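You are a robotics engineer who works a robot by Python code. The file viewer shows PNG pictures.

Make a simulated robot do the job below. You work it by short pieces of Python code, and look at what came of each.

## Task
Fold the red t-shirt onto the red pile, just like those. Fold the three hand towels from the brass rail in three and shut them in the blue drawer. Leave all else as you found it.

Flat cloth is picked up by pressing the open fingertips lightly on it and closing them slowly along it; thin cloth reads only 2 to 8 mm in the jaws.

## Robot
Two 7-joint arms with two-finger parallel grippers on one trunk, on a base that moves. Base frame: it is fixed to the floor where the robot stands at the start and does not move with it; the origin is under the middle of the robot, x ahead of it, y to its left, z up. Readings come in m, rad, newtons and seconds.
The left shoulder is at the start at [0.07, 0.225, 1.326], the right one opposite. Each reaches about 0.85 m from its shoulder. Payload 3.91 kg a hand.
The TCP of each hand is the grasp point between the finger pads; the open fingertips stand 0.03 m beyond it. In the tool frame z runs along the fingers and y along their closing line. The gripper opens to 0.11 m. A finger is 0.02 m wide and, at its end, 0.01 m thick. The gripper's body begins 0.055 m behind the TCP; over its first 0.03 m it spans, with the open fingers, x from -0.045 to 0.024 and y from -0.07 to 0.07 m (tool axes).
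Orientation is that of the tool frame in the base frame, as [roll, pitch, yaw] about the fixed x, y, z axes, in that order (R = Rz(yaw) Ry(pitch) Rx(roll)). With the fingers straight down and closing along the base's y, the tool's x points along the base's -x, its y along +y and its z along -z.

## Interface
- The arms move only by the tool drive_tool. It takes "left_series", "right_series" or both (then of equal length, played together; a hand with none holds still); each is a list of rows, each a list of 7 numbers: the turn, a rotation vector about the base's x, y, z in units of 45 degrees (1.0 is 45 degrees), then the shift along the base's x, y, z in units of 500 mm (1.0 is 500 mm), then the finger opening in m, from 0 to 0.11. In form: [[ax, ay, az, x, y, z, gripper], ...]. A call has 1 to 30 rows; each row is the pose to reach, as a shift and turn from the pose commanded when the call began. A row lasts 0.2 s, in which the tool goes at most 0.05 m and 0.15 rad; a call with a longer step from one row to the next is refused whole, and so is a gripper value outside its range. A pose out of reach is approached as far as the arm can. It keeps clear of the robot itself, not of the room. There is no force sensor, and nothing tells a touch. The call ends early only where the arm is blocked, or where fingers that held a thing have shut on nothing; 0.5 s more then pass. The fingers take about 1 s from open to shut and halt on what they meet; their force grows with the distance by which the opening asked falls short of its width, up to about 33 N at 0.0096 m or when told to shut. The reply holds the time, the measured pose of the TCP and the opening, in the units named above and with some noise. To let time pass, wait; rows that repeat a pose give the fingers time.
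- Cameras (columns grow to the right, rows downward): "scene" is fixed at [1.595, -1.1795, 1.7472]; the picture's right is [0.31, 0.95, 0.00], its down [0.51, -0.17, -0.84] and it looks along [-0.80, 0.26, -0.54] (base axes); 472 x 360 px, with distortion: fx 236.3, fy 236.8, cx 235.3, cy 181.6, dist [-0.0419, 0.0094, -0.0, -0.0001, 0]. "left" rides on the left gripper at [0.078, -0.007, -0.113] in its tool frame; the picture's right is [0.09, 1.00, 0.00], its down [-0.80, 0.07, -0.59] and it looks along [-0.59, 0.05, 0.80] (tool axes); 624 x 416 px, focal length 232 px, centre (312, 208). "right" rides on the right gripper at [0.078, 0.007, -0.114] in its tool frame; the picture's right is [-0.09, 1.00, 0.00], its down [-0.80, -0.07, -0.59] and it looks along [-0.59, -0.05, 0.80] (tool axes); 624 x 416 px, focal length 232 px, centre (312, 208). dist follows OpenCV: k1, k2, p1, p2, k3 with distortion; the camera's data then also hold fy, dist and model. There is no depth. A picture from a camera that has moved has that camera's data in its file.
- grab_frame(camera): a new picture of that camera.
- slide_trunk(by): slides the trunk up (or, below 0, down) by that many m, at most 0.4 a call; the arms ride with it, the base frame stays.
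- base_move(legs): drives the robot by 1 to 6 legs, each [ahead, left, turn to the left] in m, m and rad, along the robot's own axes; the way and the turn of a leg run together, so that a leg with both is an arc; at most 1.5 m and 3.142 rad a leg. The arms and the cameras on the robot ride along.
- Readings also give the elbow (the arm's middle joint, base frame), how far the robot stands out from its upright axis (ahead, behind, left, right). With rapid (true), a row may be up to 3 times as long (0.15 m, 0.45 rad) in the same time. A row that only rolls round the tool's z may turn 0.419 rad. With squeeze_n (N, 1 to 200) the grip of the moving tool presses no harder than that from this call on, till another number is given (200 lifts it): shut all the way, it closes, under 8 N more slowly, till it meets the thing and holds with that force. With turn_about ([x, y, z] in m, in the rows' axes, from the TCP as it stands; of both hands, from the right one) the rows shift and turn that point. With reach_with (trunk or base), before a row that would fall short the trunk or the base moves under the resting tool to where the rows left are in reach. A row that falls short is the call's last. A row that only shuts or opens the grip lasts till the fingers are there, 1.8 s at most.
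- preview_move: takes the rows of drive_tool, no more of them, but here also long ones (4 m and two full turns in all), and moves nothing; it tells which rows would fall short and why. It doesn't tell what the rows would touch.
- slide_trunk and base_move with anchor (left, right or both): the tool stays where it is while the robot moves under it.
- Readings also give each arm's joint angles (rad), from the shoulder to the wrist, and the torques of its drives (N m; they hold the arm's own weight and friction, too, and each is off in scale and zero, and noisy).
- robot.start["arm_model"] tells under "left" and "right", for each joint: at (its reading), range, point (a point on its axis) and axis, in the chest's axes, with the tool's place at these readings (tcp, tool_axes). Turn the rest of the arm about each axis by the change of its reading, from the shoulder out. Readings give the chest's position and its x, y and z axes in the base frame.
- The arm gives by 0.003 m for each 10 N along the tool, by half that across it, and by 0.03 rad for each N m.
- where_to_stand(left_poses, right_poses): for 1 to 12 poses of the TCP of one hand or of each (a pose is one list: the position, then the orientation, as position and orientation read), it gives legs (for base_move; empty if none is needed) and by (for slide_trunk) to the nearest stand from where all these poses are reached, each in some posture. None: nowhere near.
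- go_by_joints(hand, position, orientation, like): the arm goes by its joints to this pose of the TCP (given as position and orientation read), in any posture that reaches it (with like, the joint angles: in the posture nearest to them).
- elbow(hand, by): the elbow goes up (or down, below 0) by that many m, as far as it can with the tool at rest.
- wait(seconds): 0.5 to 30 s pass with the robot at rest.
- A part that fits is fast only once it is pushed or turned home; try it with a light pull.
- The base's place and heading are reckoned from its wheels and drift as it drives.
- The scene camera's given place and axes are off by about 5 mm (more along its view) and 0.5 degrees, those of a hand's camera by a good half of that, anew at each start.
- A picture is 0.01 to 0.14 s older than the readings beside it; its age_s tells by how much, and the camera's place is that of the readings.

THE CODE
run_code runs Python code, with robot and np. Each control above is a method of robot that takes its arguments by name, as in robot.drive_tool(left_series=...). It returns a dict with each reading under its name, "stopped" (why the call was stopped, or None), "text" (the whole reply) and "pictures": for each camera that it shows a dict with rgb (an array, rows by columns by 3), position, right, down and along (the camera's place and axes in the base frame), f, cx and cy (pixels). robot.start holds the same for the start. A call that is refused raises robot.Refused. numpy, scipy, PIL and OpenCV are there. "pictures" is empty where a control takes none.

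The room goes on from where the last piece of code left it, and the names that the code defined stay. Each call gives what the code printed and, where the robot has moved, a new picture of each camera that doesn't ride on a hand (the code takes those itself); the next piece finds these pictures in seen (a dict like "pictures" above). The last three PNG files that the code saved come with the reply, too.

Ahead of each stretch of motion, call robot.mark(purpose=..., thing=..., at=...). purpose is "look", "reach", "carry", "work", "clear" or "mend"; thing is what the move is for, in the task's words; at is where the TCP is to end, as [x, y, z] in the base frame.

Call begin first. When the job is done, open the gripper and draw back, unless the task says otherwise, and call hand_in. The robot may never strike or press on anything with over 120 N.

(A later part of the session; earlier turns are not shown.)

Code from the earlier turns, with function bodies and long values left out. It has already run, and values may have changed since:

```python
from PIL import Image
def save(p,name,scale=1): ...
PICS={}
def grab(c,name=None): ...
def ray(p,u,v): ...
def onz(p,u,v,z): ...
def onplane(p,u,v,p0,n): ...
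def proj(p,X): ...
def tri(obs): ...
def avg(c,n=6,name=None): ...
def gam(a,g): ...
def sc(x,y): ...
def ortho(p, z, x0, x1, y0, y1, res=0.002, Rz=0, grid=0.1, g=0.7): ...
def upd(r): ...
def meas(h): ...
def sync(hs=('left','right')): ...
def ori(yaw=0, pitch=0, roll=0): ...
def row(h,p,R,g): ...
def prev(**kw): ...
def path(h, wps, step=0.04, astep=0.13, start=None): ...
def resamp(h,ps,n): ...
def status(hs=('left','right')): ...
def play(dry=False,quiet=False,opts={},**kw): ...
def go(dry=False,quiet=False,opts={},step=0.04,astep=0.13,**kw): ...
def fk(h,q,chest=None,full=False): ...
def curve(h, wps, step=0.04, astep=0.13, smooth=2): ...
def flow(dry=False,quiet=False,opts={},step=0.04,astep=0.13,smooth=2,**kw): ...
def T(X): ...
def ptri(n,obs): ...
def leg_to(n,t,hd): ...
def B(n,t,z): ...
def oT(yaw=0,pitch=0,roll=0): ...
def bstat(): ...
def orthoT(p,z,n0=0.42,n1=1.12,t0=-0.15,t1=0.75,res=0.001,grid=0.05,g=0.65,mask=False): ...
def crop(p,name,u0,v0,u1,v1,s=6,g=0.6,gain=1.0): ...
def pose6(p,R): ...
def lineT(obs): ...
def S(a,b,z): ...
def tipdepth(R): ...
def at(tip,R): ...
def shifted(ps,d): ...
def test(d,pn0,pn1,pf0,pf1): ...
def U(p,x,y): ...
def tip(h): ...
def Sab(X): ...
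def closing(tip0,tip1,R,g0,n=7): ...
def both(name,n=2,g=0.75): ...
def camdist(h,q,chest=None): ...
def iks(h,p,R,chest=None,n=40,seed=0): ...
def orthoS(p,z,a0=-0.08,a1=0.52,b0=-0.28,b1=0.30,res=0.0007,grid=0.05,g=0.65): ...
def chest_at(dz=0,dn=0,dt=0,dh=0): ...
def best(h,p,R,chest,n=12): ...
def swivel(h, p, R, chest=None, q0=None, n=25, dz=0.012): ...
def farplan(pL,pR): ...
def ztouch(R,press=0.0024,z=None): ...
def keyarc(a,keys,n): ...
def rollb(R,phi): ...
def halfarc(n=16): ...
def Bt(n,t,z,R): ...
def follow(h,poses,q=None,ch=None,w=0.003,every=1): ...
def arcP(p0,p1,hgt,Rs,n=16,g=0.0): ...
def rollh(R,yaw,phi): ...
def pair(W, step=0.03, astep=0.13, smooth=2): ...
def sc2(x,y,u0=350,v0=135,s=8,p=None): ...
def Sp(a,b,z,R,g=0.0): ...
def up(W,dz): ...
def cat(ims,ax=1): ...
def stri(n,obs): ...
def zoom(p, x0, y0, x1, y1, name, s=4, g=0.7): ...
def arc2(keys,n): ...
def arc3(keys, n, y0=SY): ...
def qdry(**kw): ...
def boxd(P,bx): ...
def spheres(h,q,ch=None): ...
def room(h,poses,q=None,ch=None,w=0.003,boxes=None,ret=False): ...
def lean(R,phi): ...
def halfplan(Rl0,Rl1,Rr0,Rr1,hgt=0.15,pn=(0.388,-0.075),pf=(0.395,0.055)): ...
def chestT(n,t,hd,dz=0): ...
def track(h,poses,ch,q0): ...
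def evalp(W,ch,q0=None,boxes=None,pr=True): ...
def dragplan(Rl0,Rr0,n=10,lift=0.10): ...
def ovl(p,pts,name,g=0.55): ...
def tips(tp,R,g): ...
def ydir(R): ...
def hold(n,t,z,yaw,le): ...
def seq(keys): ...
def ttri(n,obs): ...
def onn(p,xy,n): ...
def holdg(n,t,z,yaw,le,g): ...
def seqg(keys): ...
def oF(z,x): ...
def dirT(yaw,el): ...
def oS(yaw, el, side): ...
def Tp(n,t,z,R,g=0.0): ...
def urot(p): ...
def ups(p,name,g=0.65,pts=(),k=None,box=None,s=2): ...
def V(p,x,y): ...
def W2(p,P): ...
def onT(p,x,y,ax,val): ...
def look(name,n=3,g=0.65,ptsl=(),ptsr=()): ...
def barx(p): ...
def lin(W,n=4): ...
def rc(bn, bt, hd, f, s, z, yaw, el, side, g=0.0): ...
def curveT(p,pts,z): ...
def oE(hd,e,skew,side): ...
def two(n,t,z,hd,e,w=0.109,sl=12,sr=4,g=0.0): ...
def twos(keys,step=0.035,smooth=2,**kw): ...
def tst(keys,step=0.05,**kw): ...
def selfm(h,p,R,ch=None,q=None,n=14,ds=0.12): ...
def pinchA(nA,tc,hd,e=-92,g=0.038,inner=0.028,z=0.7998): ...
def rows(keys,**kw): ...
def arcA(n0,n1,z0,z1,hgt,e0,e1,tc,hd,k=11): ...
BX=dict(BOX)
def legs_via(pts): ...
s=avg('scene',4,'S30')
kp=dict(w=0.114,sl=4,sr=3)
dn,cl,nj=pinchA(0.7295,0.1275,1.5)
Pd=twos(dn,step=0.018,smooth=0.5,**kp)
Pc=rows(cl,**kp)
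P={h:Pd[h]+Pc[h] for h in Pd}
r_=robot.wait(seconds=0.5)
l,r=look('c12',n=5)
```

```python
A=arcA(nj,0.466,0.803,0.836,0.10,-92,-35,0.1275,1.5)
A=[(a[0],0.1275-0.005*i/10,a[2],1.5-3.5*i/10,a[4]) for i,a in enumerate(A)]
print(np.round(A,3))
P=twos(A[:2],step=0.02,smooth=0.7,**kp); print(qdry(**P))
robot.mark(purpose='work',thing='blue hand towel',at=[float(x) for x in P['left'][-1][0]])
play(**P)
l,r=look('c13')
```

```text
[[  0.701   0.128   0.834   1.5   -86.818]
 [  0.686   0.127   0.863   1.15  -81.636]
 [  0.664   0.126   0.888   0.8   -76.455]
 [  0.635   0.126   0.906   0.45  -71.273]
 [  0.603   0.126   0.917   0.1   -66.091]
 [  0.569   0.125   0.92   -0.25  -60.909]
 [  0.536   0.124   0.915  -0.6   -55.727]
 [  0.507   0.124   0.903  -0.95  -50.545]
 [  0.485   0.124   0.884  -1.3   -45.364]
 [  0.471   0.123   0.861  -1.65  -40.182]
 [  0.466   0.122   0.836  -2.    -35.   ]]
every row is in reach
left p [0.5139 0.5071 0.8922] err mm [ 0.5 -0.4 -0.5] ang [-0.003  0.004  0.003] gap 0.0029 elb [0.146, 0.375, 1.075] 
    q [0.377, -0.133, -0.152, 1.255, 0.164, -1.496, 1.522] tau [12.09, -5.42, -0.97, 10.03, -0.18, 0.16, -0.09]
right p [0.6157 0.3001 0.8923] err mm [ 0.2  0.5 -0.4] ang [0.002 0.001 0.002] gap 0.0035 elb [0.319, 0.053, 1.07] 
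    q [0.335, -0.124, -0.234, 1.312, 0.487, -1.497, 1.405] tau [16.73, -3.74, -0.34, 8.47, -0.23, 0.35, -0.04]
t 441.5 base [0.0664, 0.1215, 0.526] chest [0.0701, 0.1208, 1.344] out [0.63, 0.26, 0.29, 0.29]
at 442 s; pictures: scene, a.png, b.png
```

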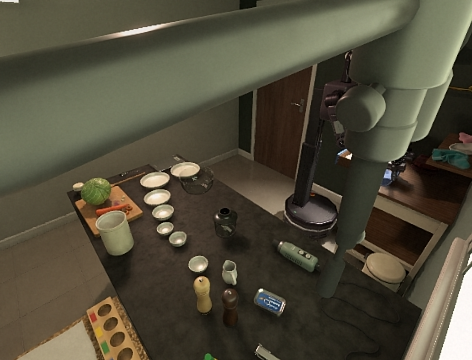

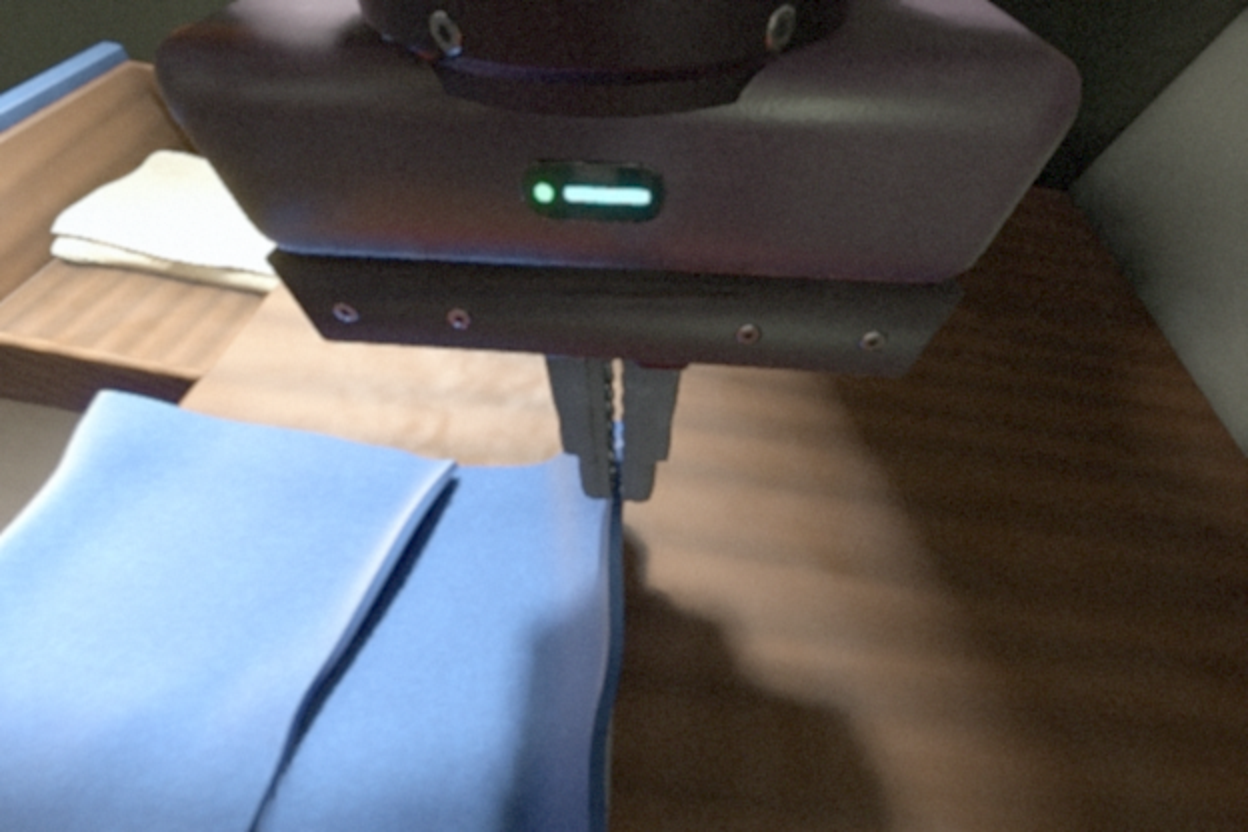

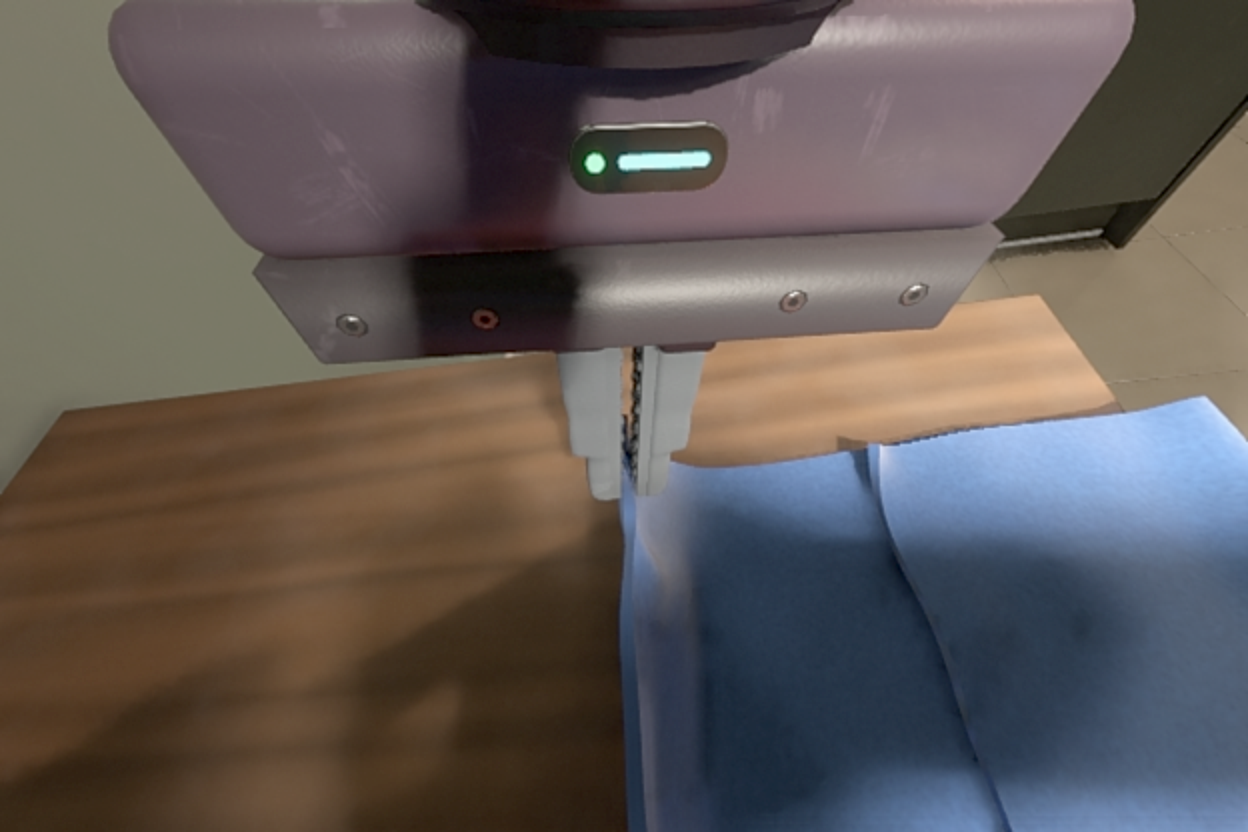

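```python
print('crease L',onT(l,97,394,'z',0.81),onT(l,55,470,'z',0.81),onT(l,0,535,'z',0.81),'R',onT(r,1203,397,'z',0.81),onT(r,1246,438,'z',0.81))
print('table',onT(l,180,404,'z',0.8),onT(l,280,285,'z',0.8),onT(r,1122,411,'z',0.8),onT(r,1040,296,'z',0.8))
ttri('flap L',[V(PICS['Lc10'],357,440),V(PICS['Lc12'],376,404),V(l,456,464)])
ttri('flap R',[V(PICS['Rc10'],932,404),V(PICS['Rc12'],970,390),V(r,874,445)])
ttri('crease L',[V(PICS['Lc12'],14,358),V(l,99,393)])
print('flap mid',onT(l,300,710,'z',0.814),onT(l,255,828,'z',0.81),onT(r,1010,828,'z',0.81))
ups(l,'a.png',box=(500,380,740,620),s=4,g=0.5); ups(r,'b.png',box=(520,380,760,620),s=4,g=0.5);
```

```text
crease L [0.4515 0.2644 0.81  ] [0.46   0.2284 0.81  ] [0.4601 0.2015 0.81  ] R [ 0.4397 -0.0163  0.81  ] [0.4379 0.0047 0.81  ]
table [0.477  0.2706 0.8   ] [0.482  0.3537 0.8   ] [ 0.4636 -0.0192  0.8   ] [ 0.4595 -0.0946  0.8   ]
flap L [0.613 0.257 0.814] [[-4.4, -1.8], [3.2, 1.2], [1.2, 0.8]]
flap R [ 0.584 -0.007  0.821] [[3.3, -0.6], [-2.1, 0.4], [-1.4, 0.1]]
crease L [0.456 0.264 0.814] [[0.8, -0.8], [-0.7, 0.7]]
flap mid [0.5909 0.1608 0.814 ] [0.5902 0.1301 0.81  ] [0.5862 0.1189 0.81  ]
at 442 s; pictures: a.png, b.png
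```

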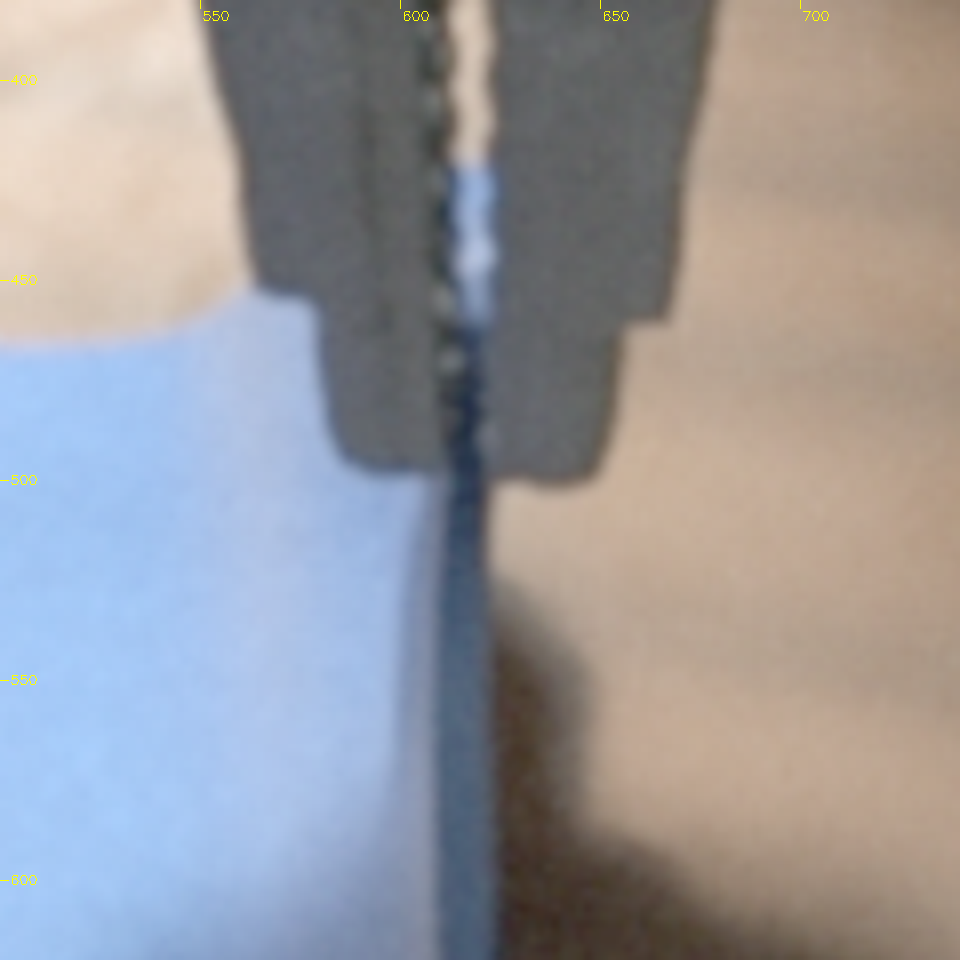

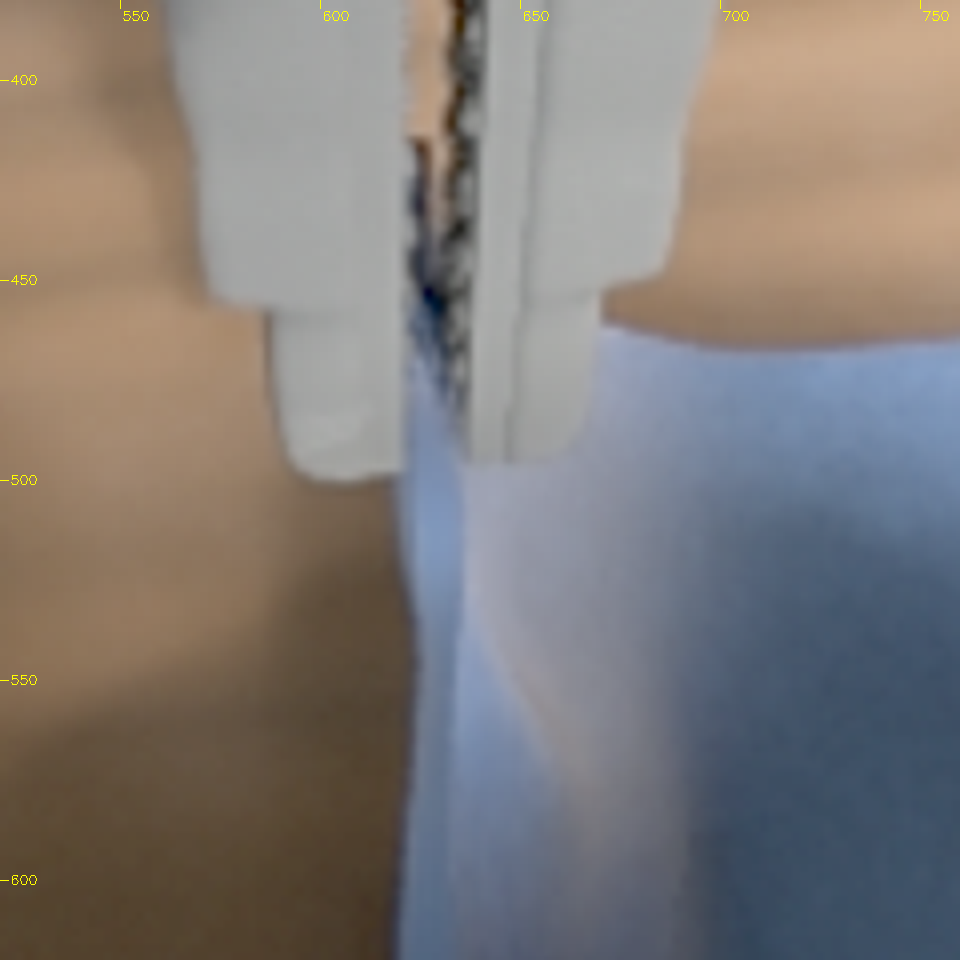

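```python
A=arcA(nj,0.4535,0.803,0.836,0.10,-92,-35,0.1275,1.5)
A=[(a[0],0.1275-0.004*i/10,a[2],1.5-2.9*i/10,a[4]) for i,a in enumerate(A)]
P=twos(A[2:],step=0.026,smooth=1,**kp); print(qdry(**P))
for h in P: room(h,P[h],boxes=BX)
robot.mark(purpose='work',thing='blue hand towel',at=[float(x) for x in P['left'][-1][0]])
play(**P)
l,r=look('c14')
```

```text
every row is in reach
left {'sideN': (0.077, 'hand', 12)}
right {}
left p [0.2901 0.4001 0.8535] err mm [ 0.2 -0.1  0.3] ang [-0.002  0.001  0.003] gap 0.0027 elb [-0.181, 0.331, 1.116] 
    q [-0.724, 0.305, -0.414, 1.962, 0.295, -0.227, 1.684] tau [-0.71, 0.3, -0.53, 10.38, 0.04, 0.67, -0.1]
right p [0.3827 0.1886 0.8532] err mm [0.1 0.7 0. ] ang [0.    0.001 0.002] gap 0.0035 elb [0.245, -0.185, 1.08] 
    q [-0.274, 0.497, -1.201, 1.829, 1.161, -0.426, 1.899] tau [0.47, -1.03, 0.45, 7.66, 0.53, 1.08, -0.03]
t 445.9 base [0.0664, 0.1215, 0.526] chest [0.067, 0.1191, 1.3438] out [0.37, 0.26, 0.38, 0.42]
at 446 s; pictures: scene, a.png, b.png
```

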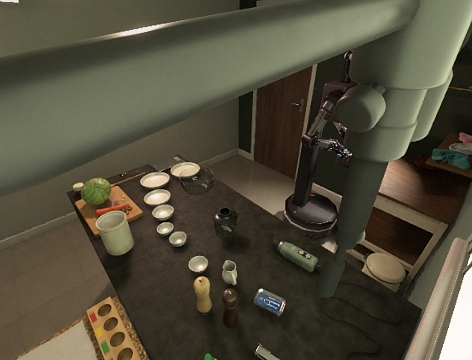

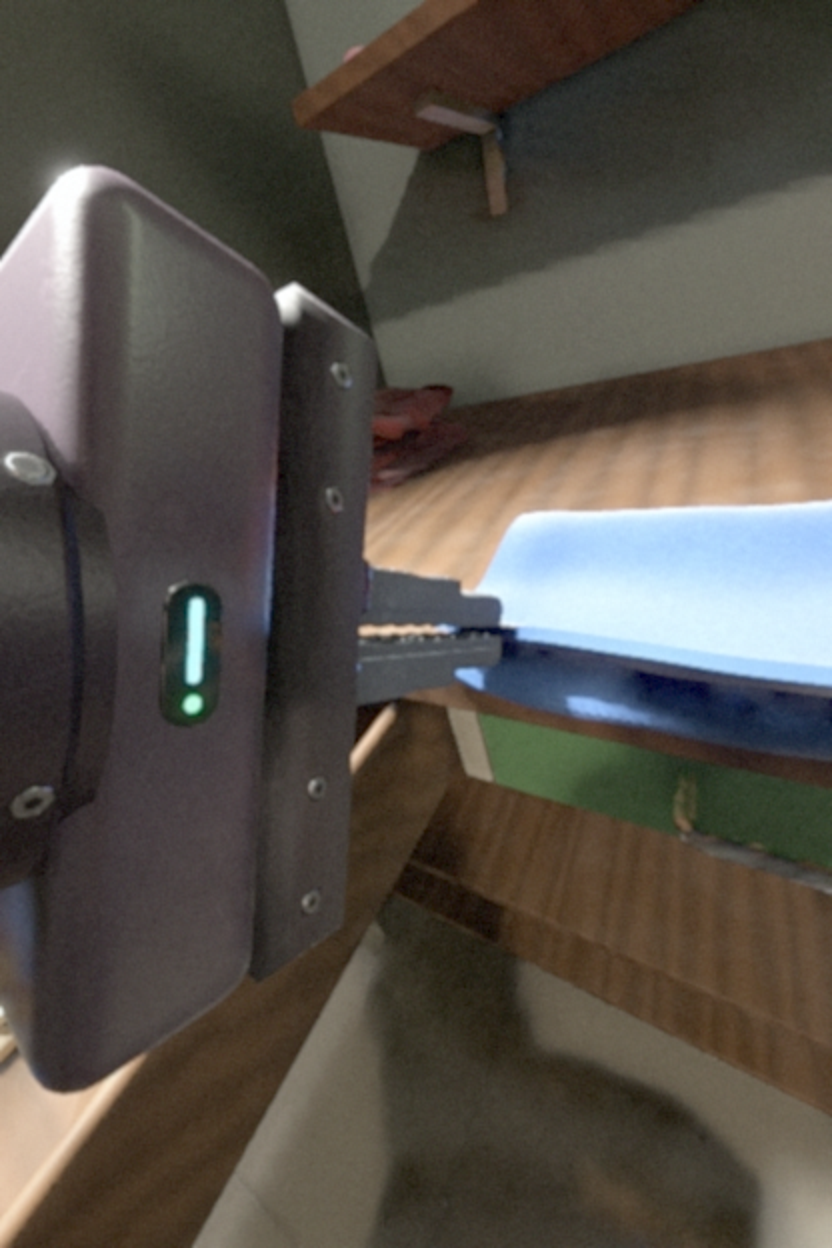

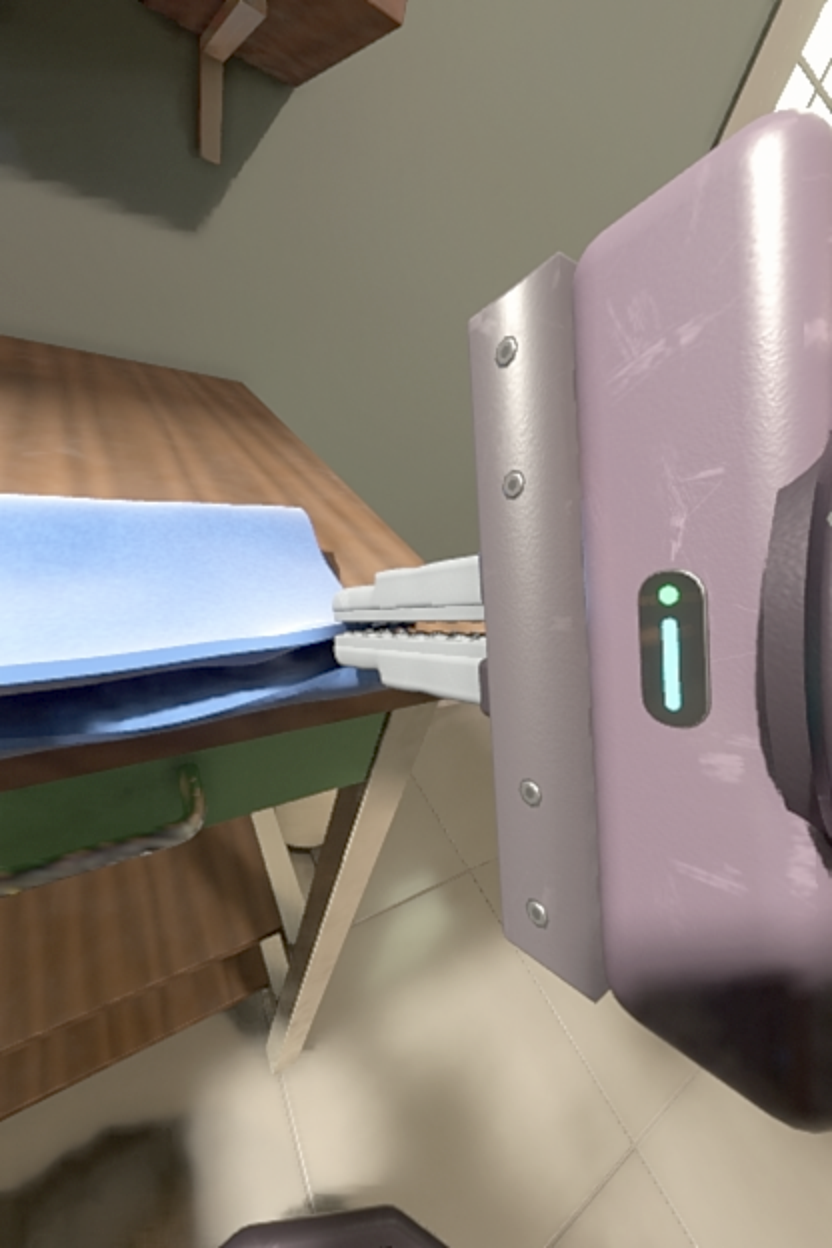

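```python
for z in (0.815,0.822): print('crease2',z,onT(l,521,515,'z',z),onT(l,830,503,'z',z),onT(r,0,494,'z',z),onT(r,302,508,'z',z))
print('crease1',onT(l,456,675,'z',0.81),onT(l,600,722,'z',0.803),onT(l,830,757,'z',0.803),onT(r,0,752,'z',0.803),onT(r,200,722,'z',0.803),onT(r,380,686,'z',0.803))
print('table lower edge',onT(l,480,712,'z',0.778),onT(l,830,784,'z',0.778),onT(r,0,797,'z',0.778),onT(r,385,712,'z',0.778))
print('top edge',onT(l,830,675,'z',0.835),onT(r,0,675,'z',0.835),onT(l,600,640,'z',0.838),onT(r,250,643,'z',0.84))
ups(l,'a.png',box=(350,480,832,800),s=2,g=0.6); ups(r,'b.png',box=(0,480,482,800),s=2,g=0.6);
ups(PICS['Lt10'],'c.png',box=(350,480,832,800),s=2,g=0.6);
```

```text
crease2 0.815 [0.5971 0.2698 0.815 ] [0.5945 0.1263 0.815 ] [0.5997 0.1139 0.815 ] [ 0.5978 -0.0278  0.815 ]
crease2 0.822 [0.581  0.2638 0.822 ] [0.5785 0.1292 0.822 ] [0.5831 0.112  0.822 ] [ 0.5813 -0.0208  0.822 ]
crease1 [0.4565 0.2524 0.81  ] [0.4516 0.198  0.803 ] [0.4536 0.1392 0.803 ] [0.4535 0.1085 0.803 ] [0.4497 0.0593 0.803 ] [ 0.4493 -0.0081  0.803 ]
table lower edge [0.4679 0.2527 0.778 ] [0.4656 0.1336 0.778 ] [0.4591 0.1128 0.778 ] [ 0.456  -0.0206  0.778 ]
top edge [0.4497 0.1451 0.835 ] [0.4471 0.1031 0.835 ] [0.4514 0.1967 0.838 ] [0.4415 0.0482 0.84  ]
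at 446 s; pictures: a.png, b.png, c.png
```

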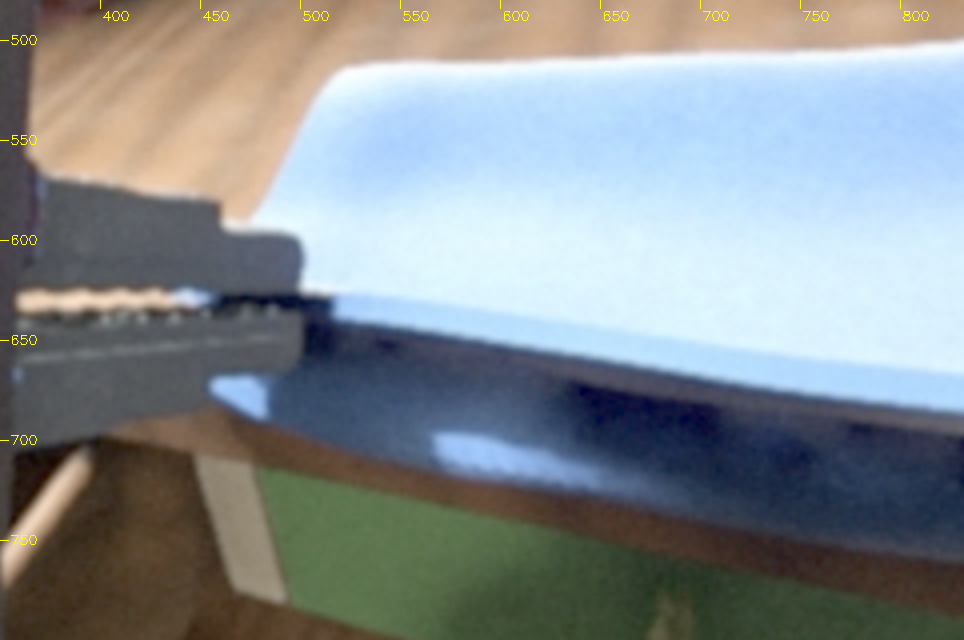

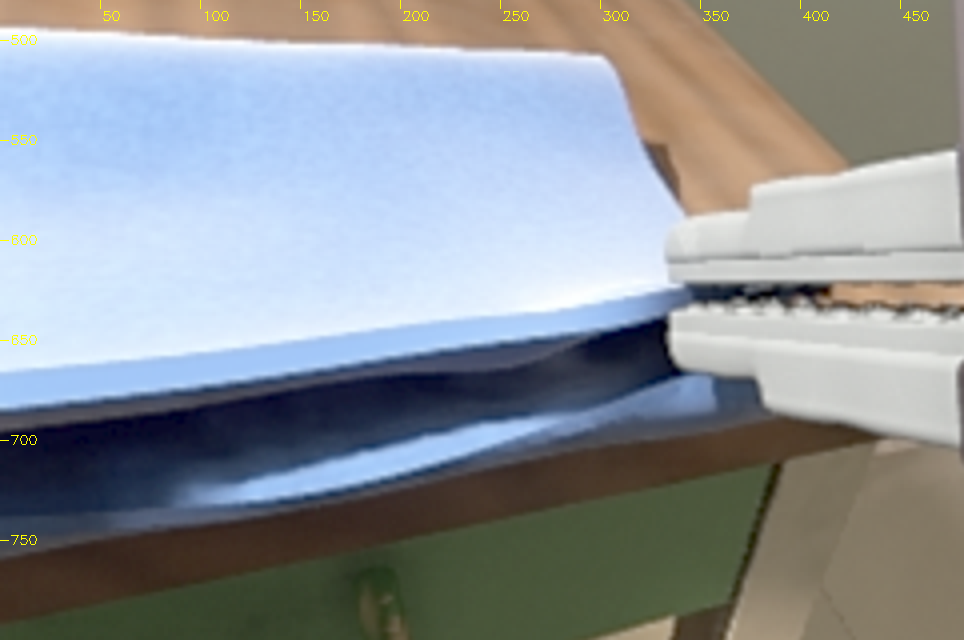

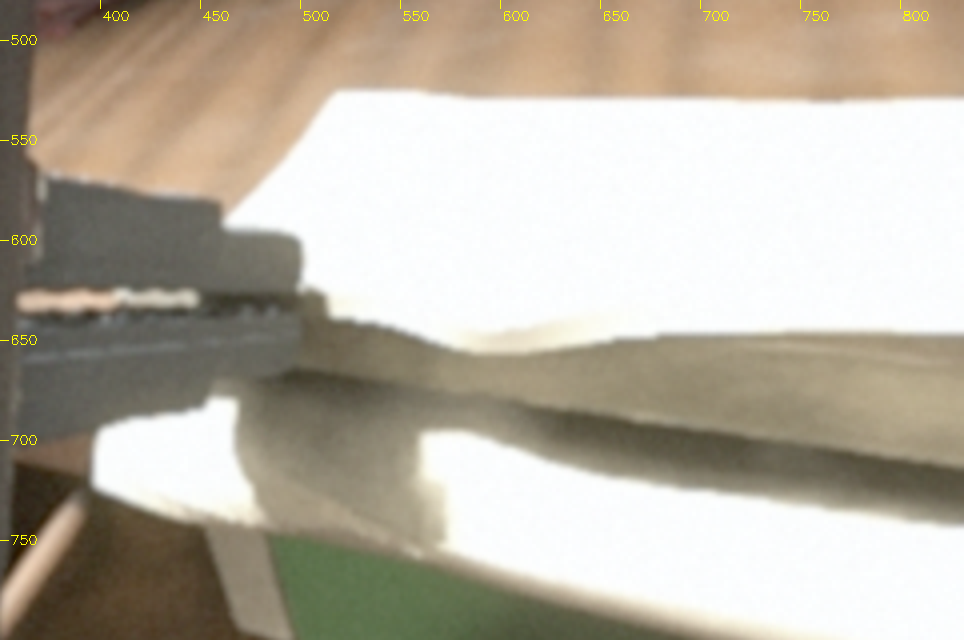

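```python
kg=dict(w=0.112,sl=9,sr=-1)
relB=[(0.4535,0.1235,0.840,-1.4,-34,dict(g=0.012,**kp)),(0.451,0.1235,0.843,-1.4,-33,dict(g=0.024,**kp)),(0.425,0.1235,0.843,-1.6,-30,dict(g=0.04,**kp)),(0.405,0.123,0.825,-1.9,-24,dict(g=0.05,w=0.112,sl=7,sr=1))]
P=twos(relB,step=0.014,smooth=0.6); print(len(P['left']),qdry(**P))
for h in P: room(h,P[h],boxes=BX)
robot.mark(purpose='clear',thing='blue hand towel',at=[float(x) for x in P['left'][-1][0]])
play(**P)
l,r=look('c15')
```

```text
5 every row is in reach
left {'sideN': (0.044, 'hand', 4)}
right {}
left p [0.2447 0.3788 0.8368] err mm [ 0.   0.5 -0.3] ang [-0.002  0.001  0.   ] gap 0.0498 elb [-0.203, 0.335, 1.137] 
    q [-0.817, 0.356, -0.431, 1.829, 0.307, 0.192, 1.723] tau [-2.59, -0.41, -1.21, 8.76, 0.15, 0.74, -0.04]
right p [0.3333 0.1699 0.8376] err mm [-0.7  1.5  0.4] ang [-0.002 -0.001  0.001] gap 0.0496 elb [0.177, -0.173, 1.081] 
    q [-0.457, 0.339, -1.141, 1.614, 1.241, -0.01, 1.918] tau [-2.68, -1.52, -2.18, 7.22, 0.66, 1.12, -0.03]
t 447.9 base [0.0664, 0.1215, 0.526] chest [0.066, 0.1192, 1.3441] out [0.33, 0.26, 0.4, 0.38]
at 448 s; pictures: scene, a.png, b.png
```

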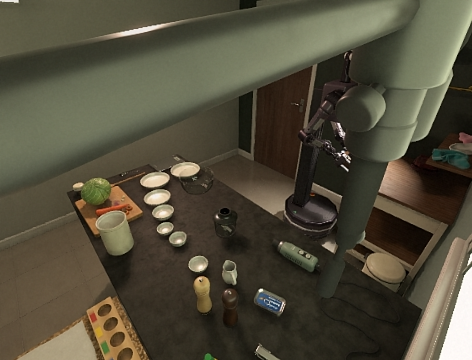

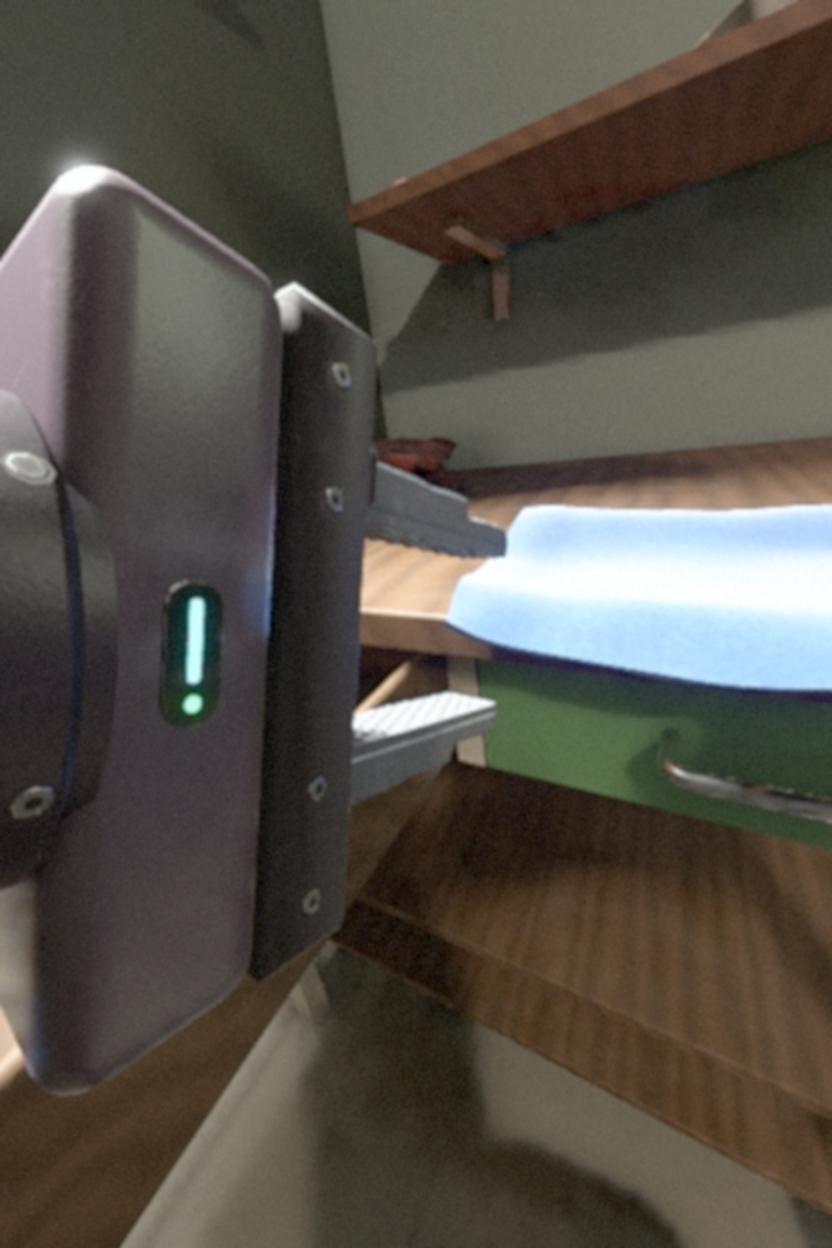

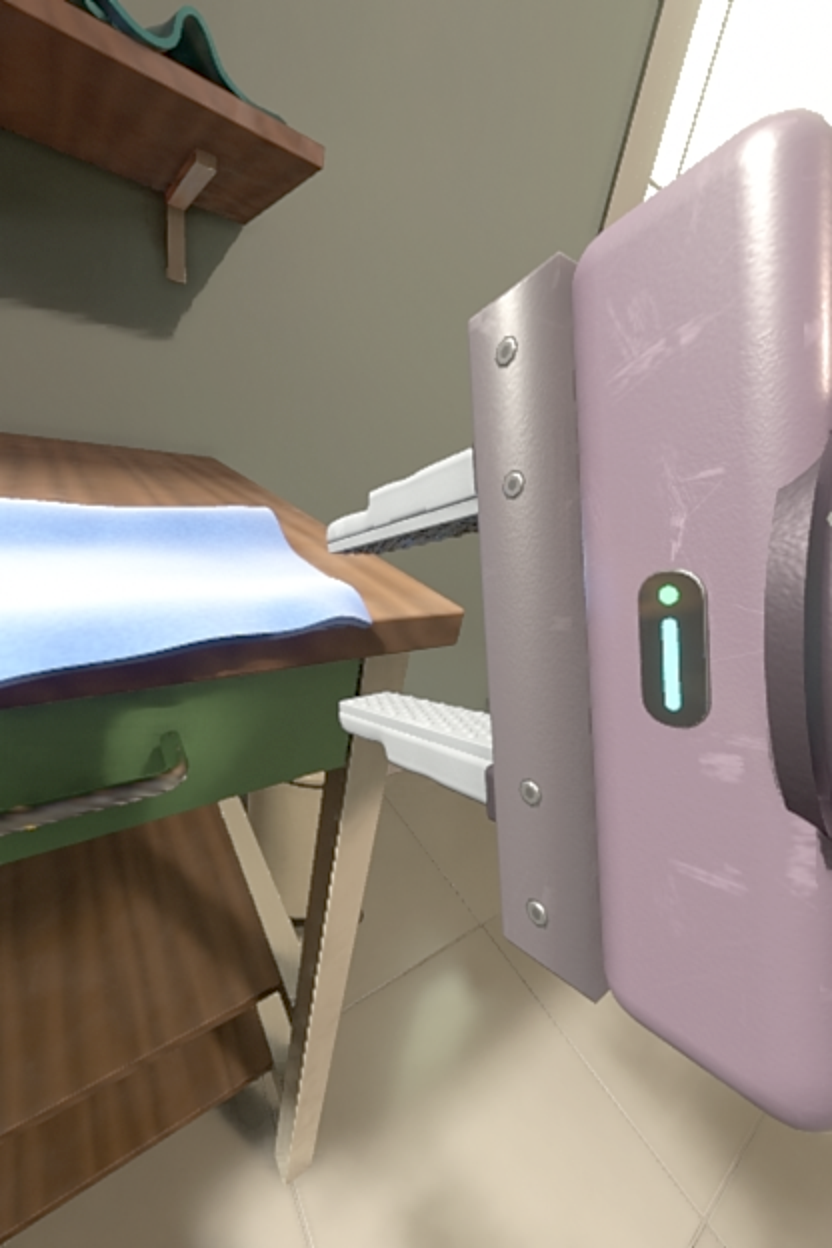

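```python
for t in (0.26,0.265,0.27): print('L',t,onT(l,447,622,'t',t))
for t in (-0.008,-0.013,-0.018): print('R',t,onT(r,373,622,'t',t))
for z in (0.80,0.805,0.81): print(z,'L',onT(l,447,622,'z',z),onT(l,520,650,'z',z),onT(l,830,690,'z',z),'R',onT(r,0,682,'z',z),onT(r,300,627,'z',z),onT(r,373,622,'z',z))
ttri('table corner',[V(r,464,611),V(PICS['Rc13'],1040,296)])
print('table top edge',onT(l,365,610,'z',0.8),onT(l,445,616,'z',0.8),onT(r,464,611,'z',0.8),onT(r,375,622,'z',0.8))
print('table low edge',onT(l,365,644,'z',0.778),onT(l,480,657,'z',0.778),onT(r,458,643,'z',0.778),onT(r,0,712,'z',0.778))
ups(l,'a.png',box=(350,480,832,760),s=2,g=0.55); ups(r,'b.png',box=(0,480,482,760),s=2,g=0.5);
s=avg('scene',4,'S31'); Image.fromarray(gam(s['rgb'],0.7)).crop((370,150,430,205)).resize((1080,990),Image.BICUBIC).save('c.png')
```

```text
L 0.26 [0.4341 0.26   0.8121]
L 0.265 [0.4443 0.265  0.807 ]
L 0.27 [0.4545 0.27   0.802 ]
R -0.008 [ 0.4192 -0.008   0.8153]
R -0.013 [ 0.4264 -0.013   0.8115]
R -0.018 [ 0.4336 -0.018   0.8078]
0.8 L [0.4584 0.2719 0.8   ] [0.4378 0.2301 0.8   ] [0.4324 0.1324 0.8   ] R [0.4374 0.1097 0.8   ] [0.452  0.0084 0.8   ] [ 0.4487 -0.0285  0.8   ]
0.805 L [0.4484 0.267  0.805 ] [0.4289 0.2274 0.805 ] [0.4238 0.135  0.805 ] R [0.4284 0.1088 0.805 ] [0.4421 0.0131 0.805 ] [ 0.439  -0.0218  0.805 ]
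0.81 L [0.4383 0.2621 0.81  ] [0.4199 0.2247 0.81  ] [0.4151 0.1375 0.81  ] R [0.4193 0.1078 0.81  ] [0.4323 0.0178 0.81  ] [ 0.4294 -0.0151  0.81  ]
table corner [ 0.456 -0.098  0.797] [[-0.0, -0.0], [-0.0, 0.1]]
table top edge [0.4653 0.3247 0.8   ] [0.4651 0.2759 0.8   ] [ 0.4495 -0.0908  0.8   ] [ 0.4485 -0.0295  0.8   ]
table low edge [0.4657 0.3296 0.778 ] [0.4657 0.2593 0.778 ] [ 0.4513 -0.0939  0.778 ] [0.4562 0.1131 0.778 ]
at 448 s; pictures: a.png, b.png, c.png
```

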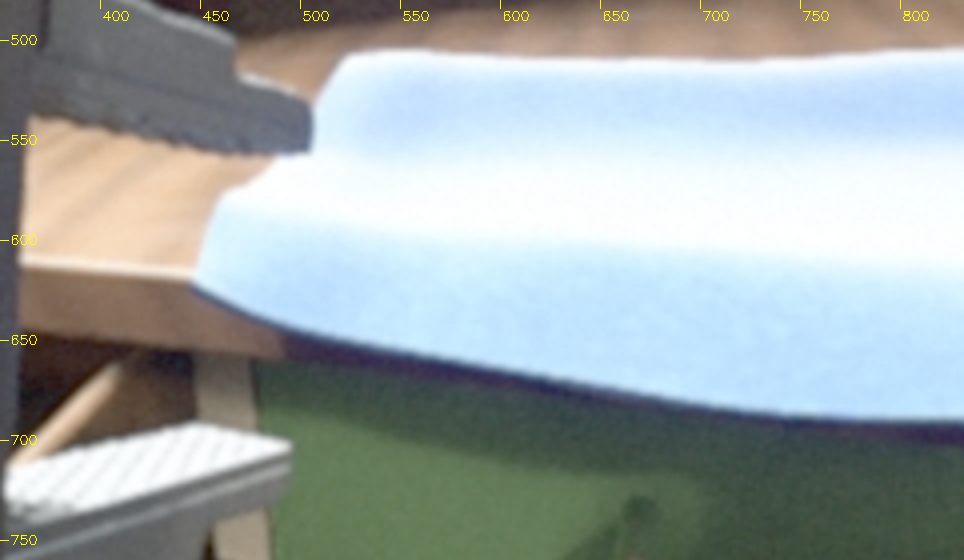

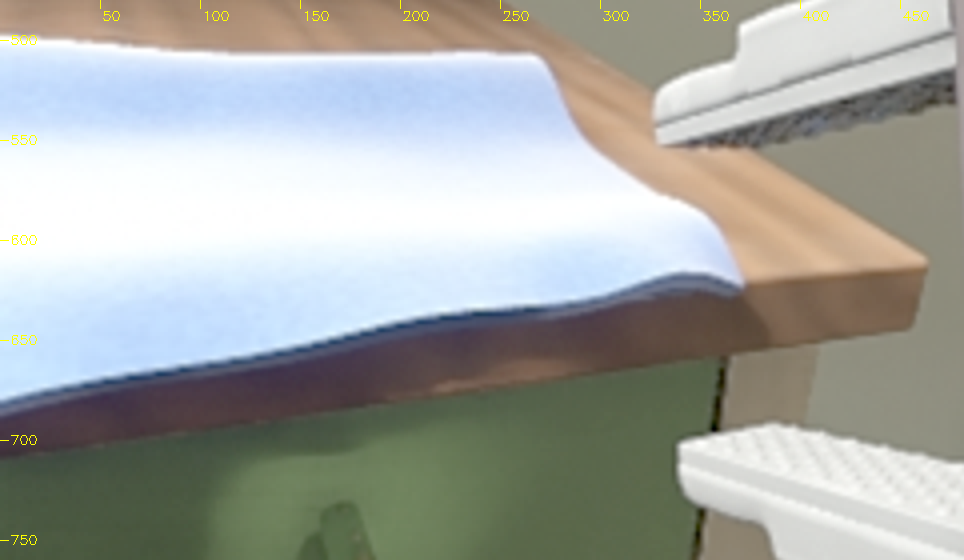

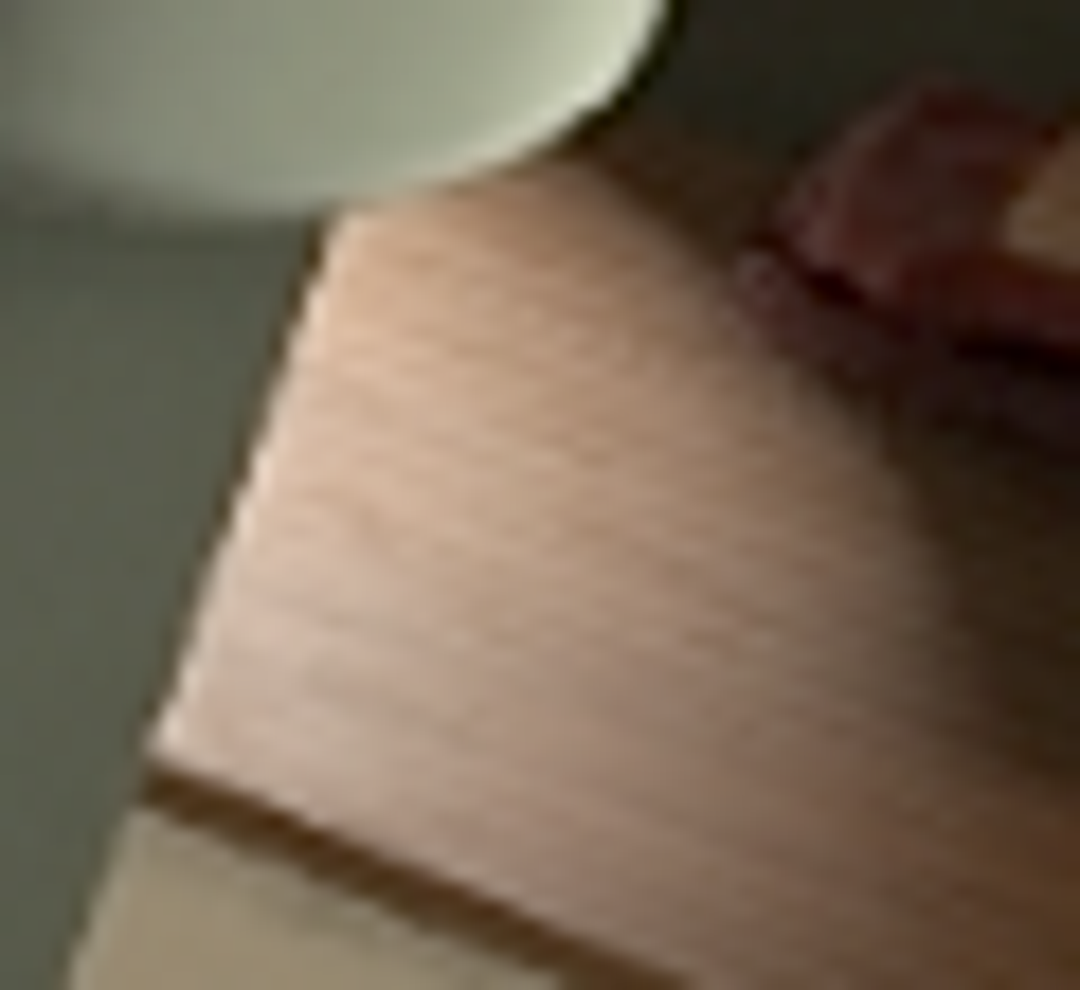

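```python
def low(n,t,z,hd,e,g,**kw):
    a=np.radians(e); return (n-g/2*np.sin(a),t,z+g/2*np.cos(a),hd,e,dict(g=g,**kw))
K=[low(0.425,0.124,0.789,-2.3,-14,0.055),low(0.4565,0.124,0.791,-2.4,-12,0.055)]
P=twos(K,step=0.02,smooth=0.7,**kg); print(len(P['left']),qdry(**P))
for h in P: room(h,P[h],boxes=BX)
robot.mark(purpose='reach',thing='blue hand towel',at=[float(x) for x in P['left'][-1][0]])
play(**P)
l,r=look('c16')
ups(l,'a.png',box=(350,480,832,800),s=2,g=0.5); ups(r,'b.png',box=(0,480,482,800),s=2,g=0.45);
```

```text
4 every row is in reach
left {'table': (0.076, 'hand', 3), 'front': (0.078, 'wrist', 1), 'sideN': (0.015, 'hand', 3)}
right {}
left p [0.295  0.4044 0.823 ] err mm [ 0.1  0.1 -1.1] ang [-0.002 -0.001 -0.002] gap 0.0547 elb [-0.157, 0.346, 1.097] 
    q [-0.606, 0.309, -0.433, 1.583, 0.255, 0.438, 1.752] tau [-1.2, 0.7, 0.0, 8.83, 0.2, 0.68, -0.07]
right p [0.3821 0.1944 0.8241] err mm [-0.2  0.9 -0. ] ang [-0.004  0.     0.002] gap 0.0546 elb [0.162, -0.122, 1.065] 
    q [-0.405, 0.159, -0.958, 1.351, 1.176, 0.253, 1.99] tau [-1.77, -2.9, -2.38, 6.97, 0.81, 1.09, -0.03]
t 449.3 base [0.0664, 0.1215, 0.526] chest [0.0663, 0.1194, 1.344] out [0.38, 0.26, 0.38, 0.33]
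at 449 s; pictures: scene, a.png, b.png
```

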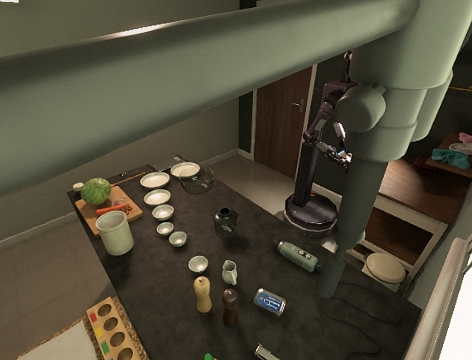

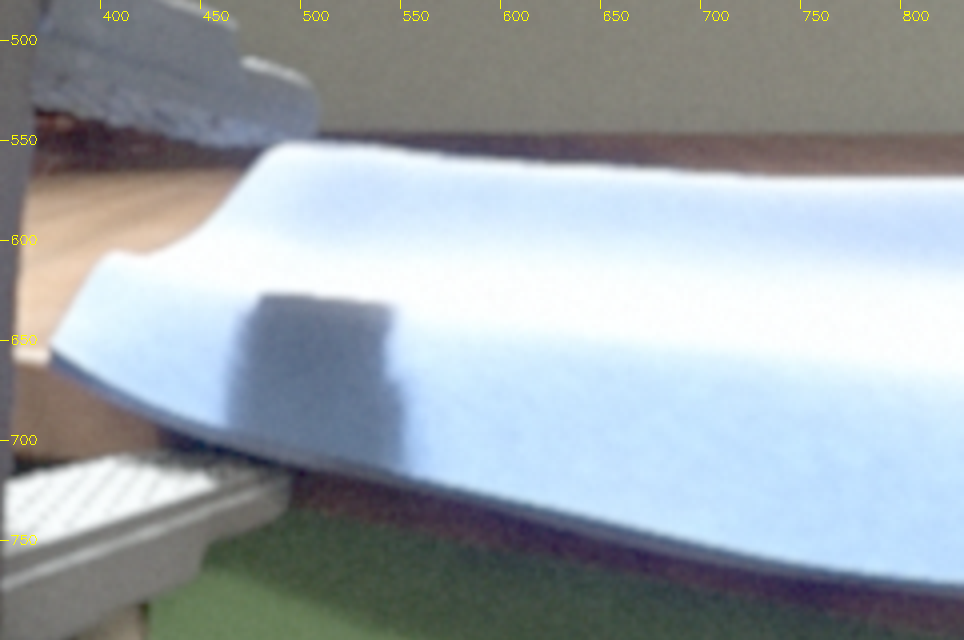

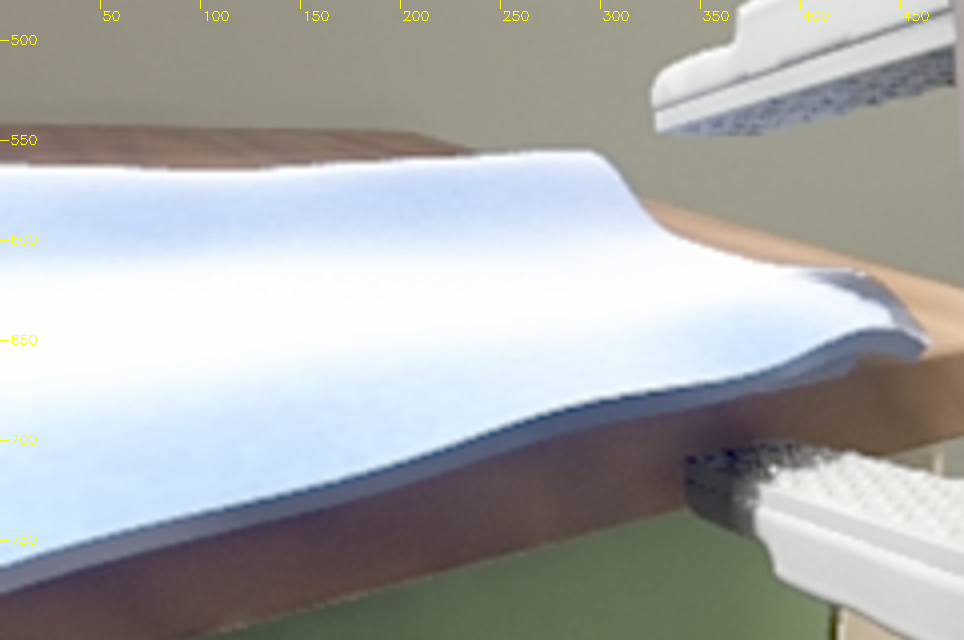

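```python
l15,r15=PICS['Lc15'],PICS['Rc15']
ttri('L corner',[V(l15,447,622),V(l,376,655)]); ttri('R corner',[V(r15,373,622),V(r,464,652)])
ttri('L hump',[V(l15,462,577),V(l,403,607)]); ttri('R hump',[V(r15,352,588),V(r,432,617)])
ttri('L far',[V(l15,526,508),V(l,487,553)]); ttri('R far',[V(r15,269,508),V(r,297,557)])
print('table low edge',onT(l,360,706,'z',0.778),onT(l,520,737,'z',0.778),onT(r,340,735,'z',0.778),onT(r,470,697,'z',0.778))
print('table top edge',onT(l,365,660,'z',0.7985),onT(r,475,657,'z',0.7985))
l=avg('left',8,'Lc16');r=avg('right',8,'Rc16')
ups(l,'a.png',box=(350,620,600,780),s=4,g=0.35); ups(r,'b.png',box=(230,620,480,780),s=4,g=0.35);
```

```text
L corner [0.435 0.26  0.812] [[-0.5, -0.6], [0.6, 0.9]]
R corner [ 0.431 -0.016  0.81 ] [[0.3, -0.1], [-0.3, 0.2]]
L hump [0.462 0.263 0.822] [[-0.1, -0.1], [0.0, 0.1]]
R hump [ 0.444 -0.011  0.82 ] [[-0.3, 0.2], [0.4, -0.2]]
L far [0.55  0.257 0.834] [[0.4, 1.1], [-0.3, -1.3]]
R far [ 0.56  -0.015  0.83 ] [[-0.0, 0.1], [0.1, -0.0]]
table low edge [0.4671 0.287  0.778 ] [0.4655 0.2203 0.778 ] [0.4542 0.0192 0.778 ] [ 0.4551 -0.0482  0.778 ]
table top edge [0.4669 0.2833 0.7985] [ 0.4507 -0.0441  0.7985]
at 449 s; pictures: a.png, b.png
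```

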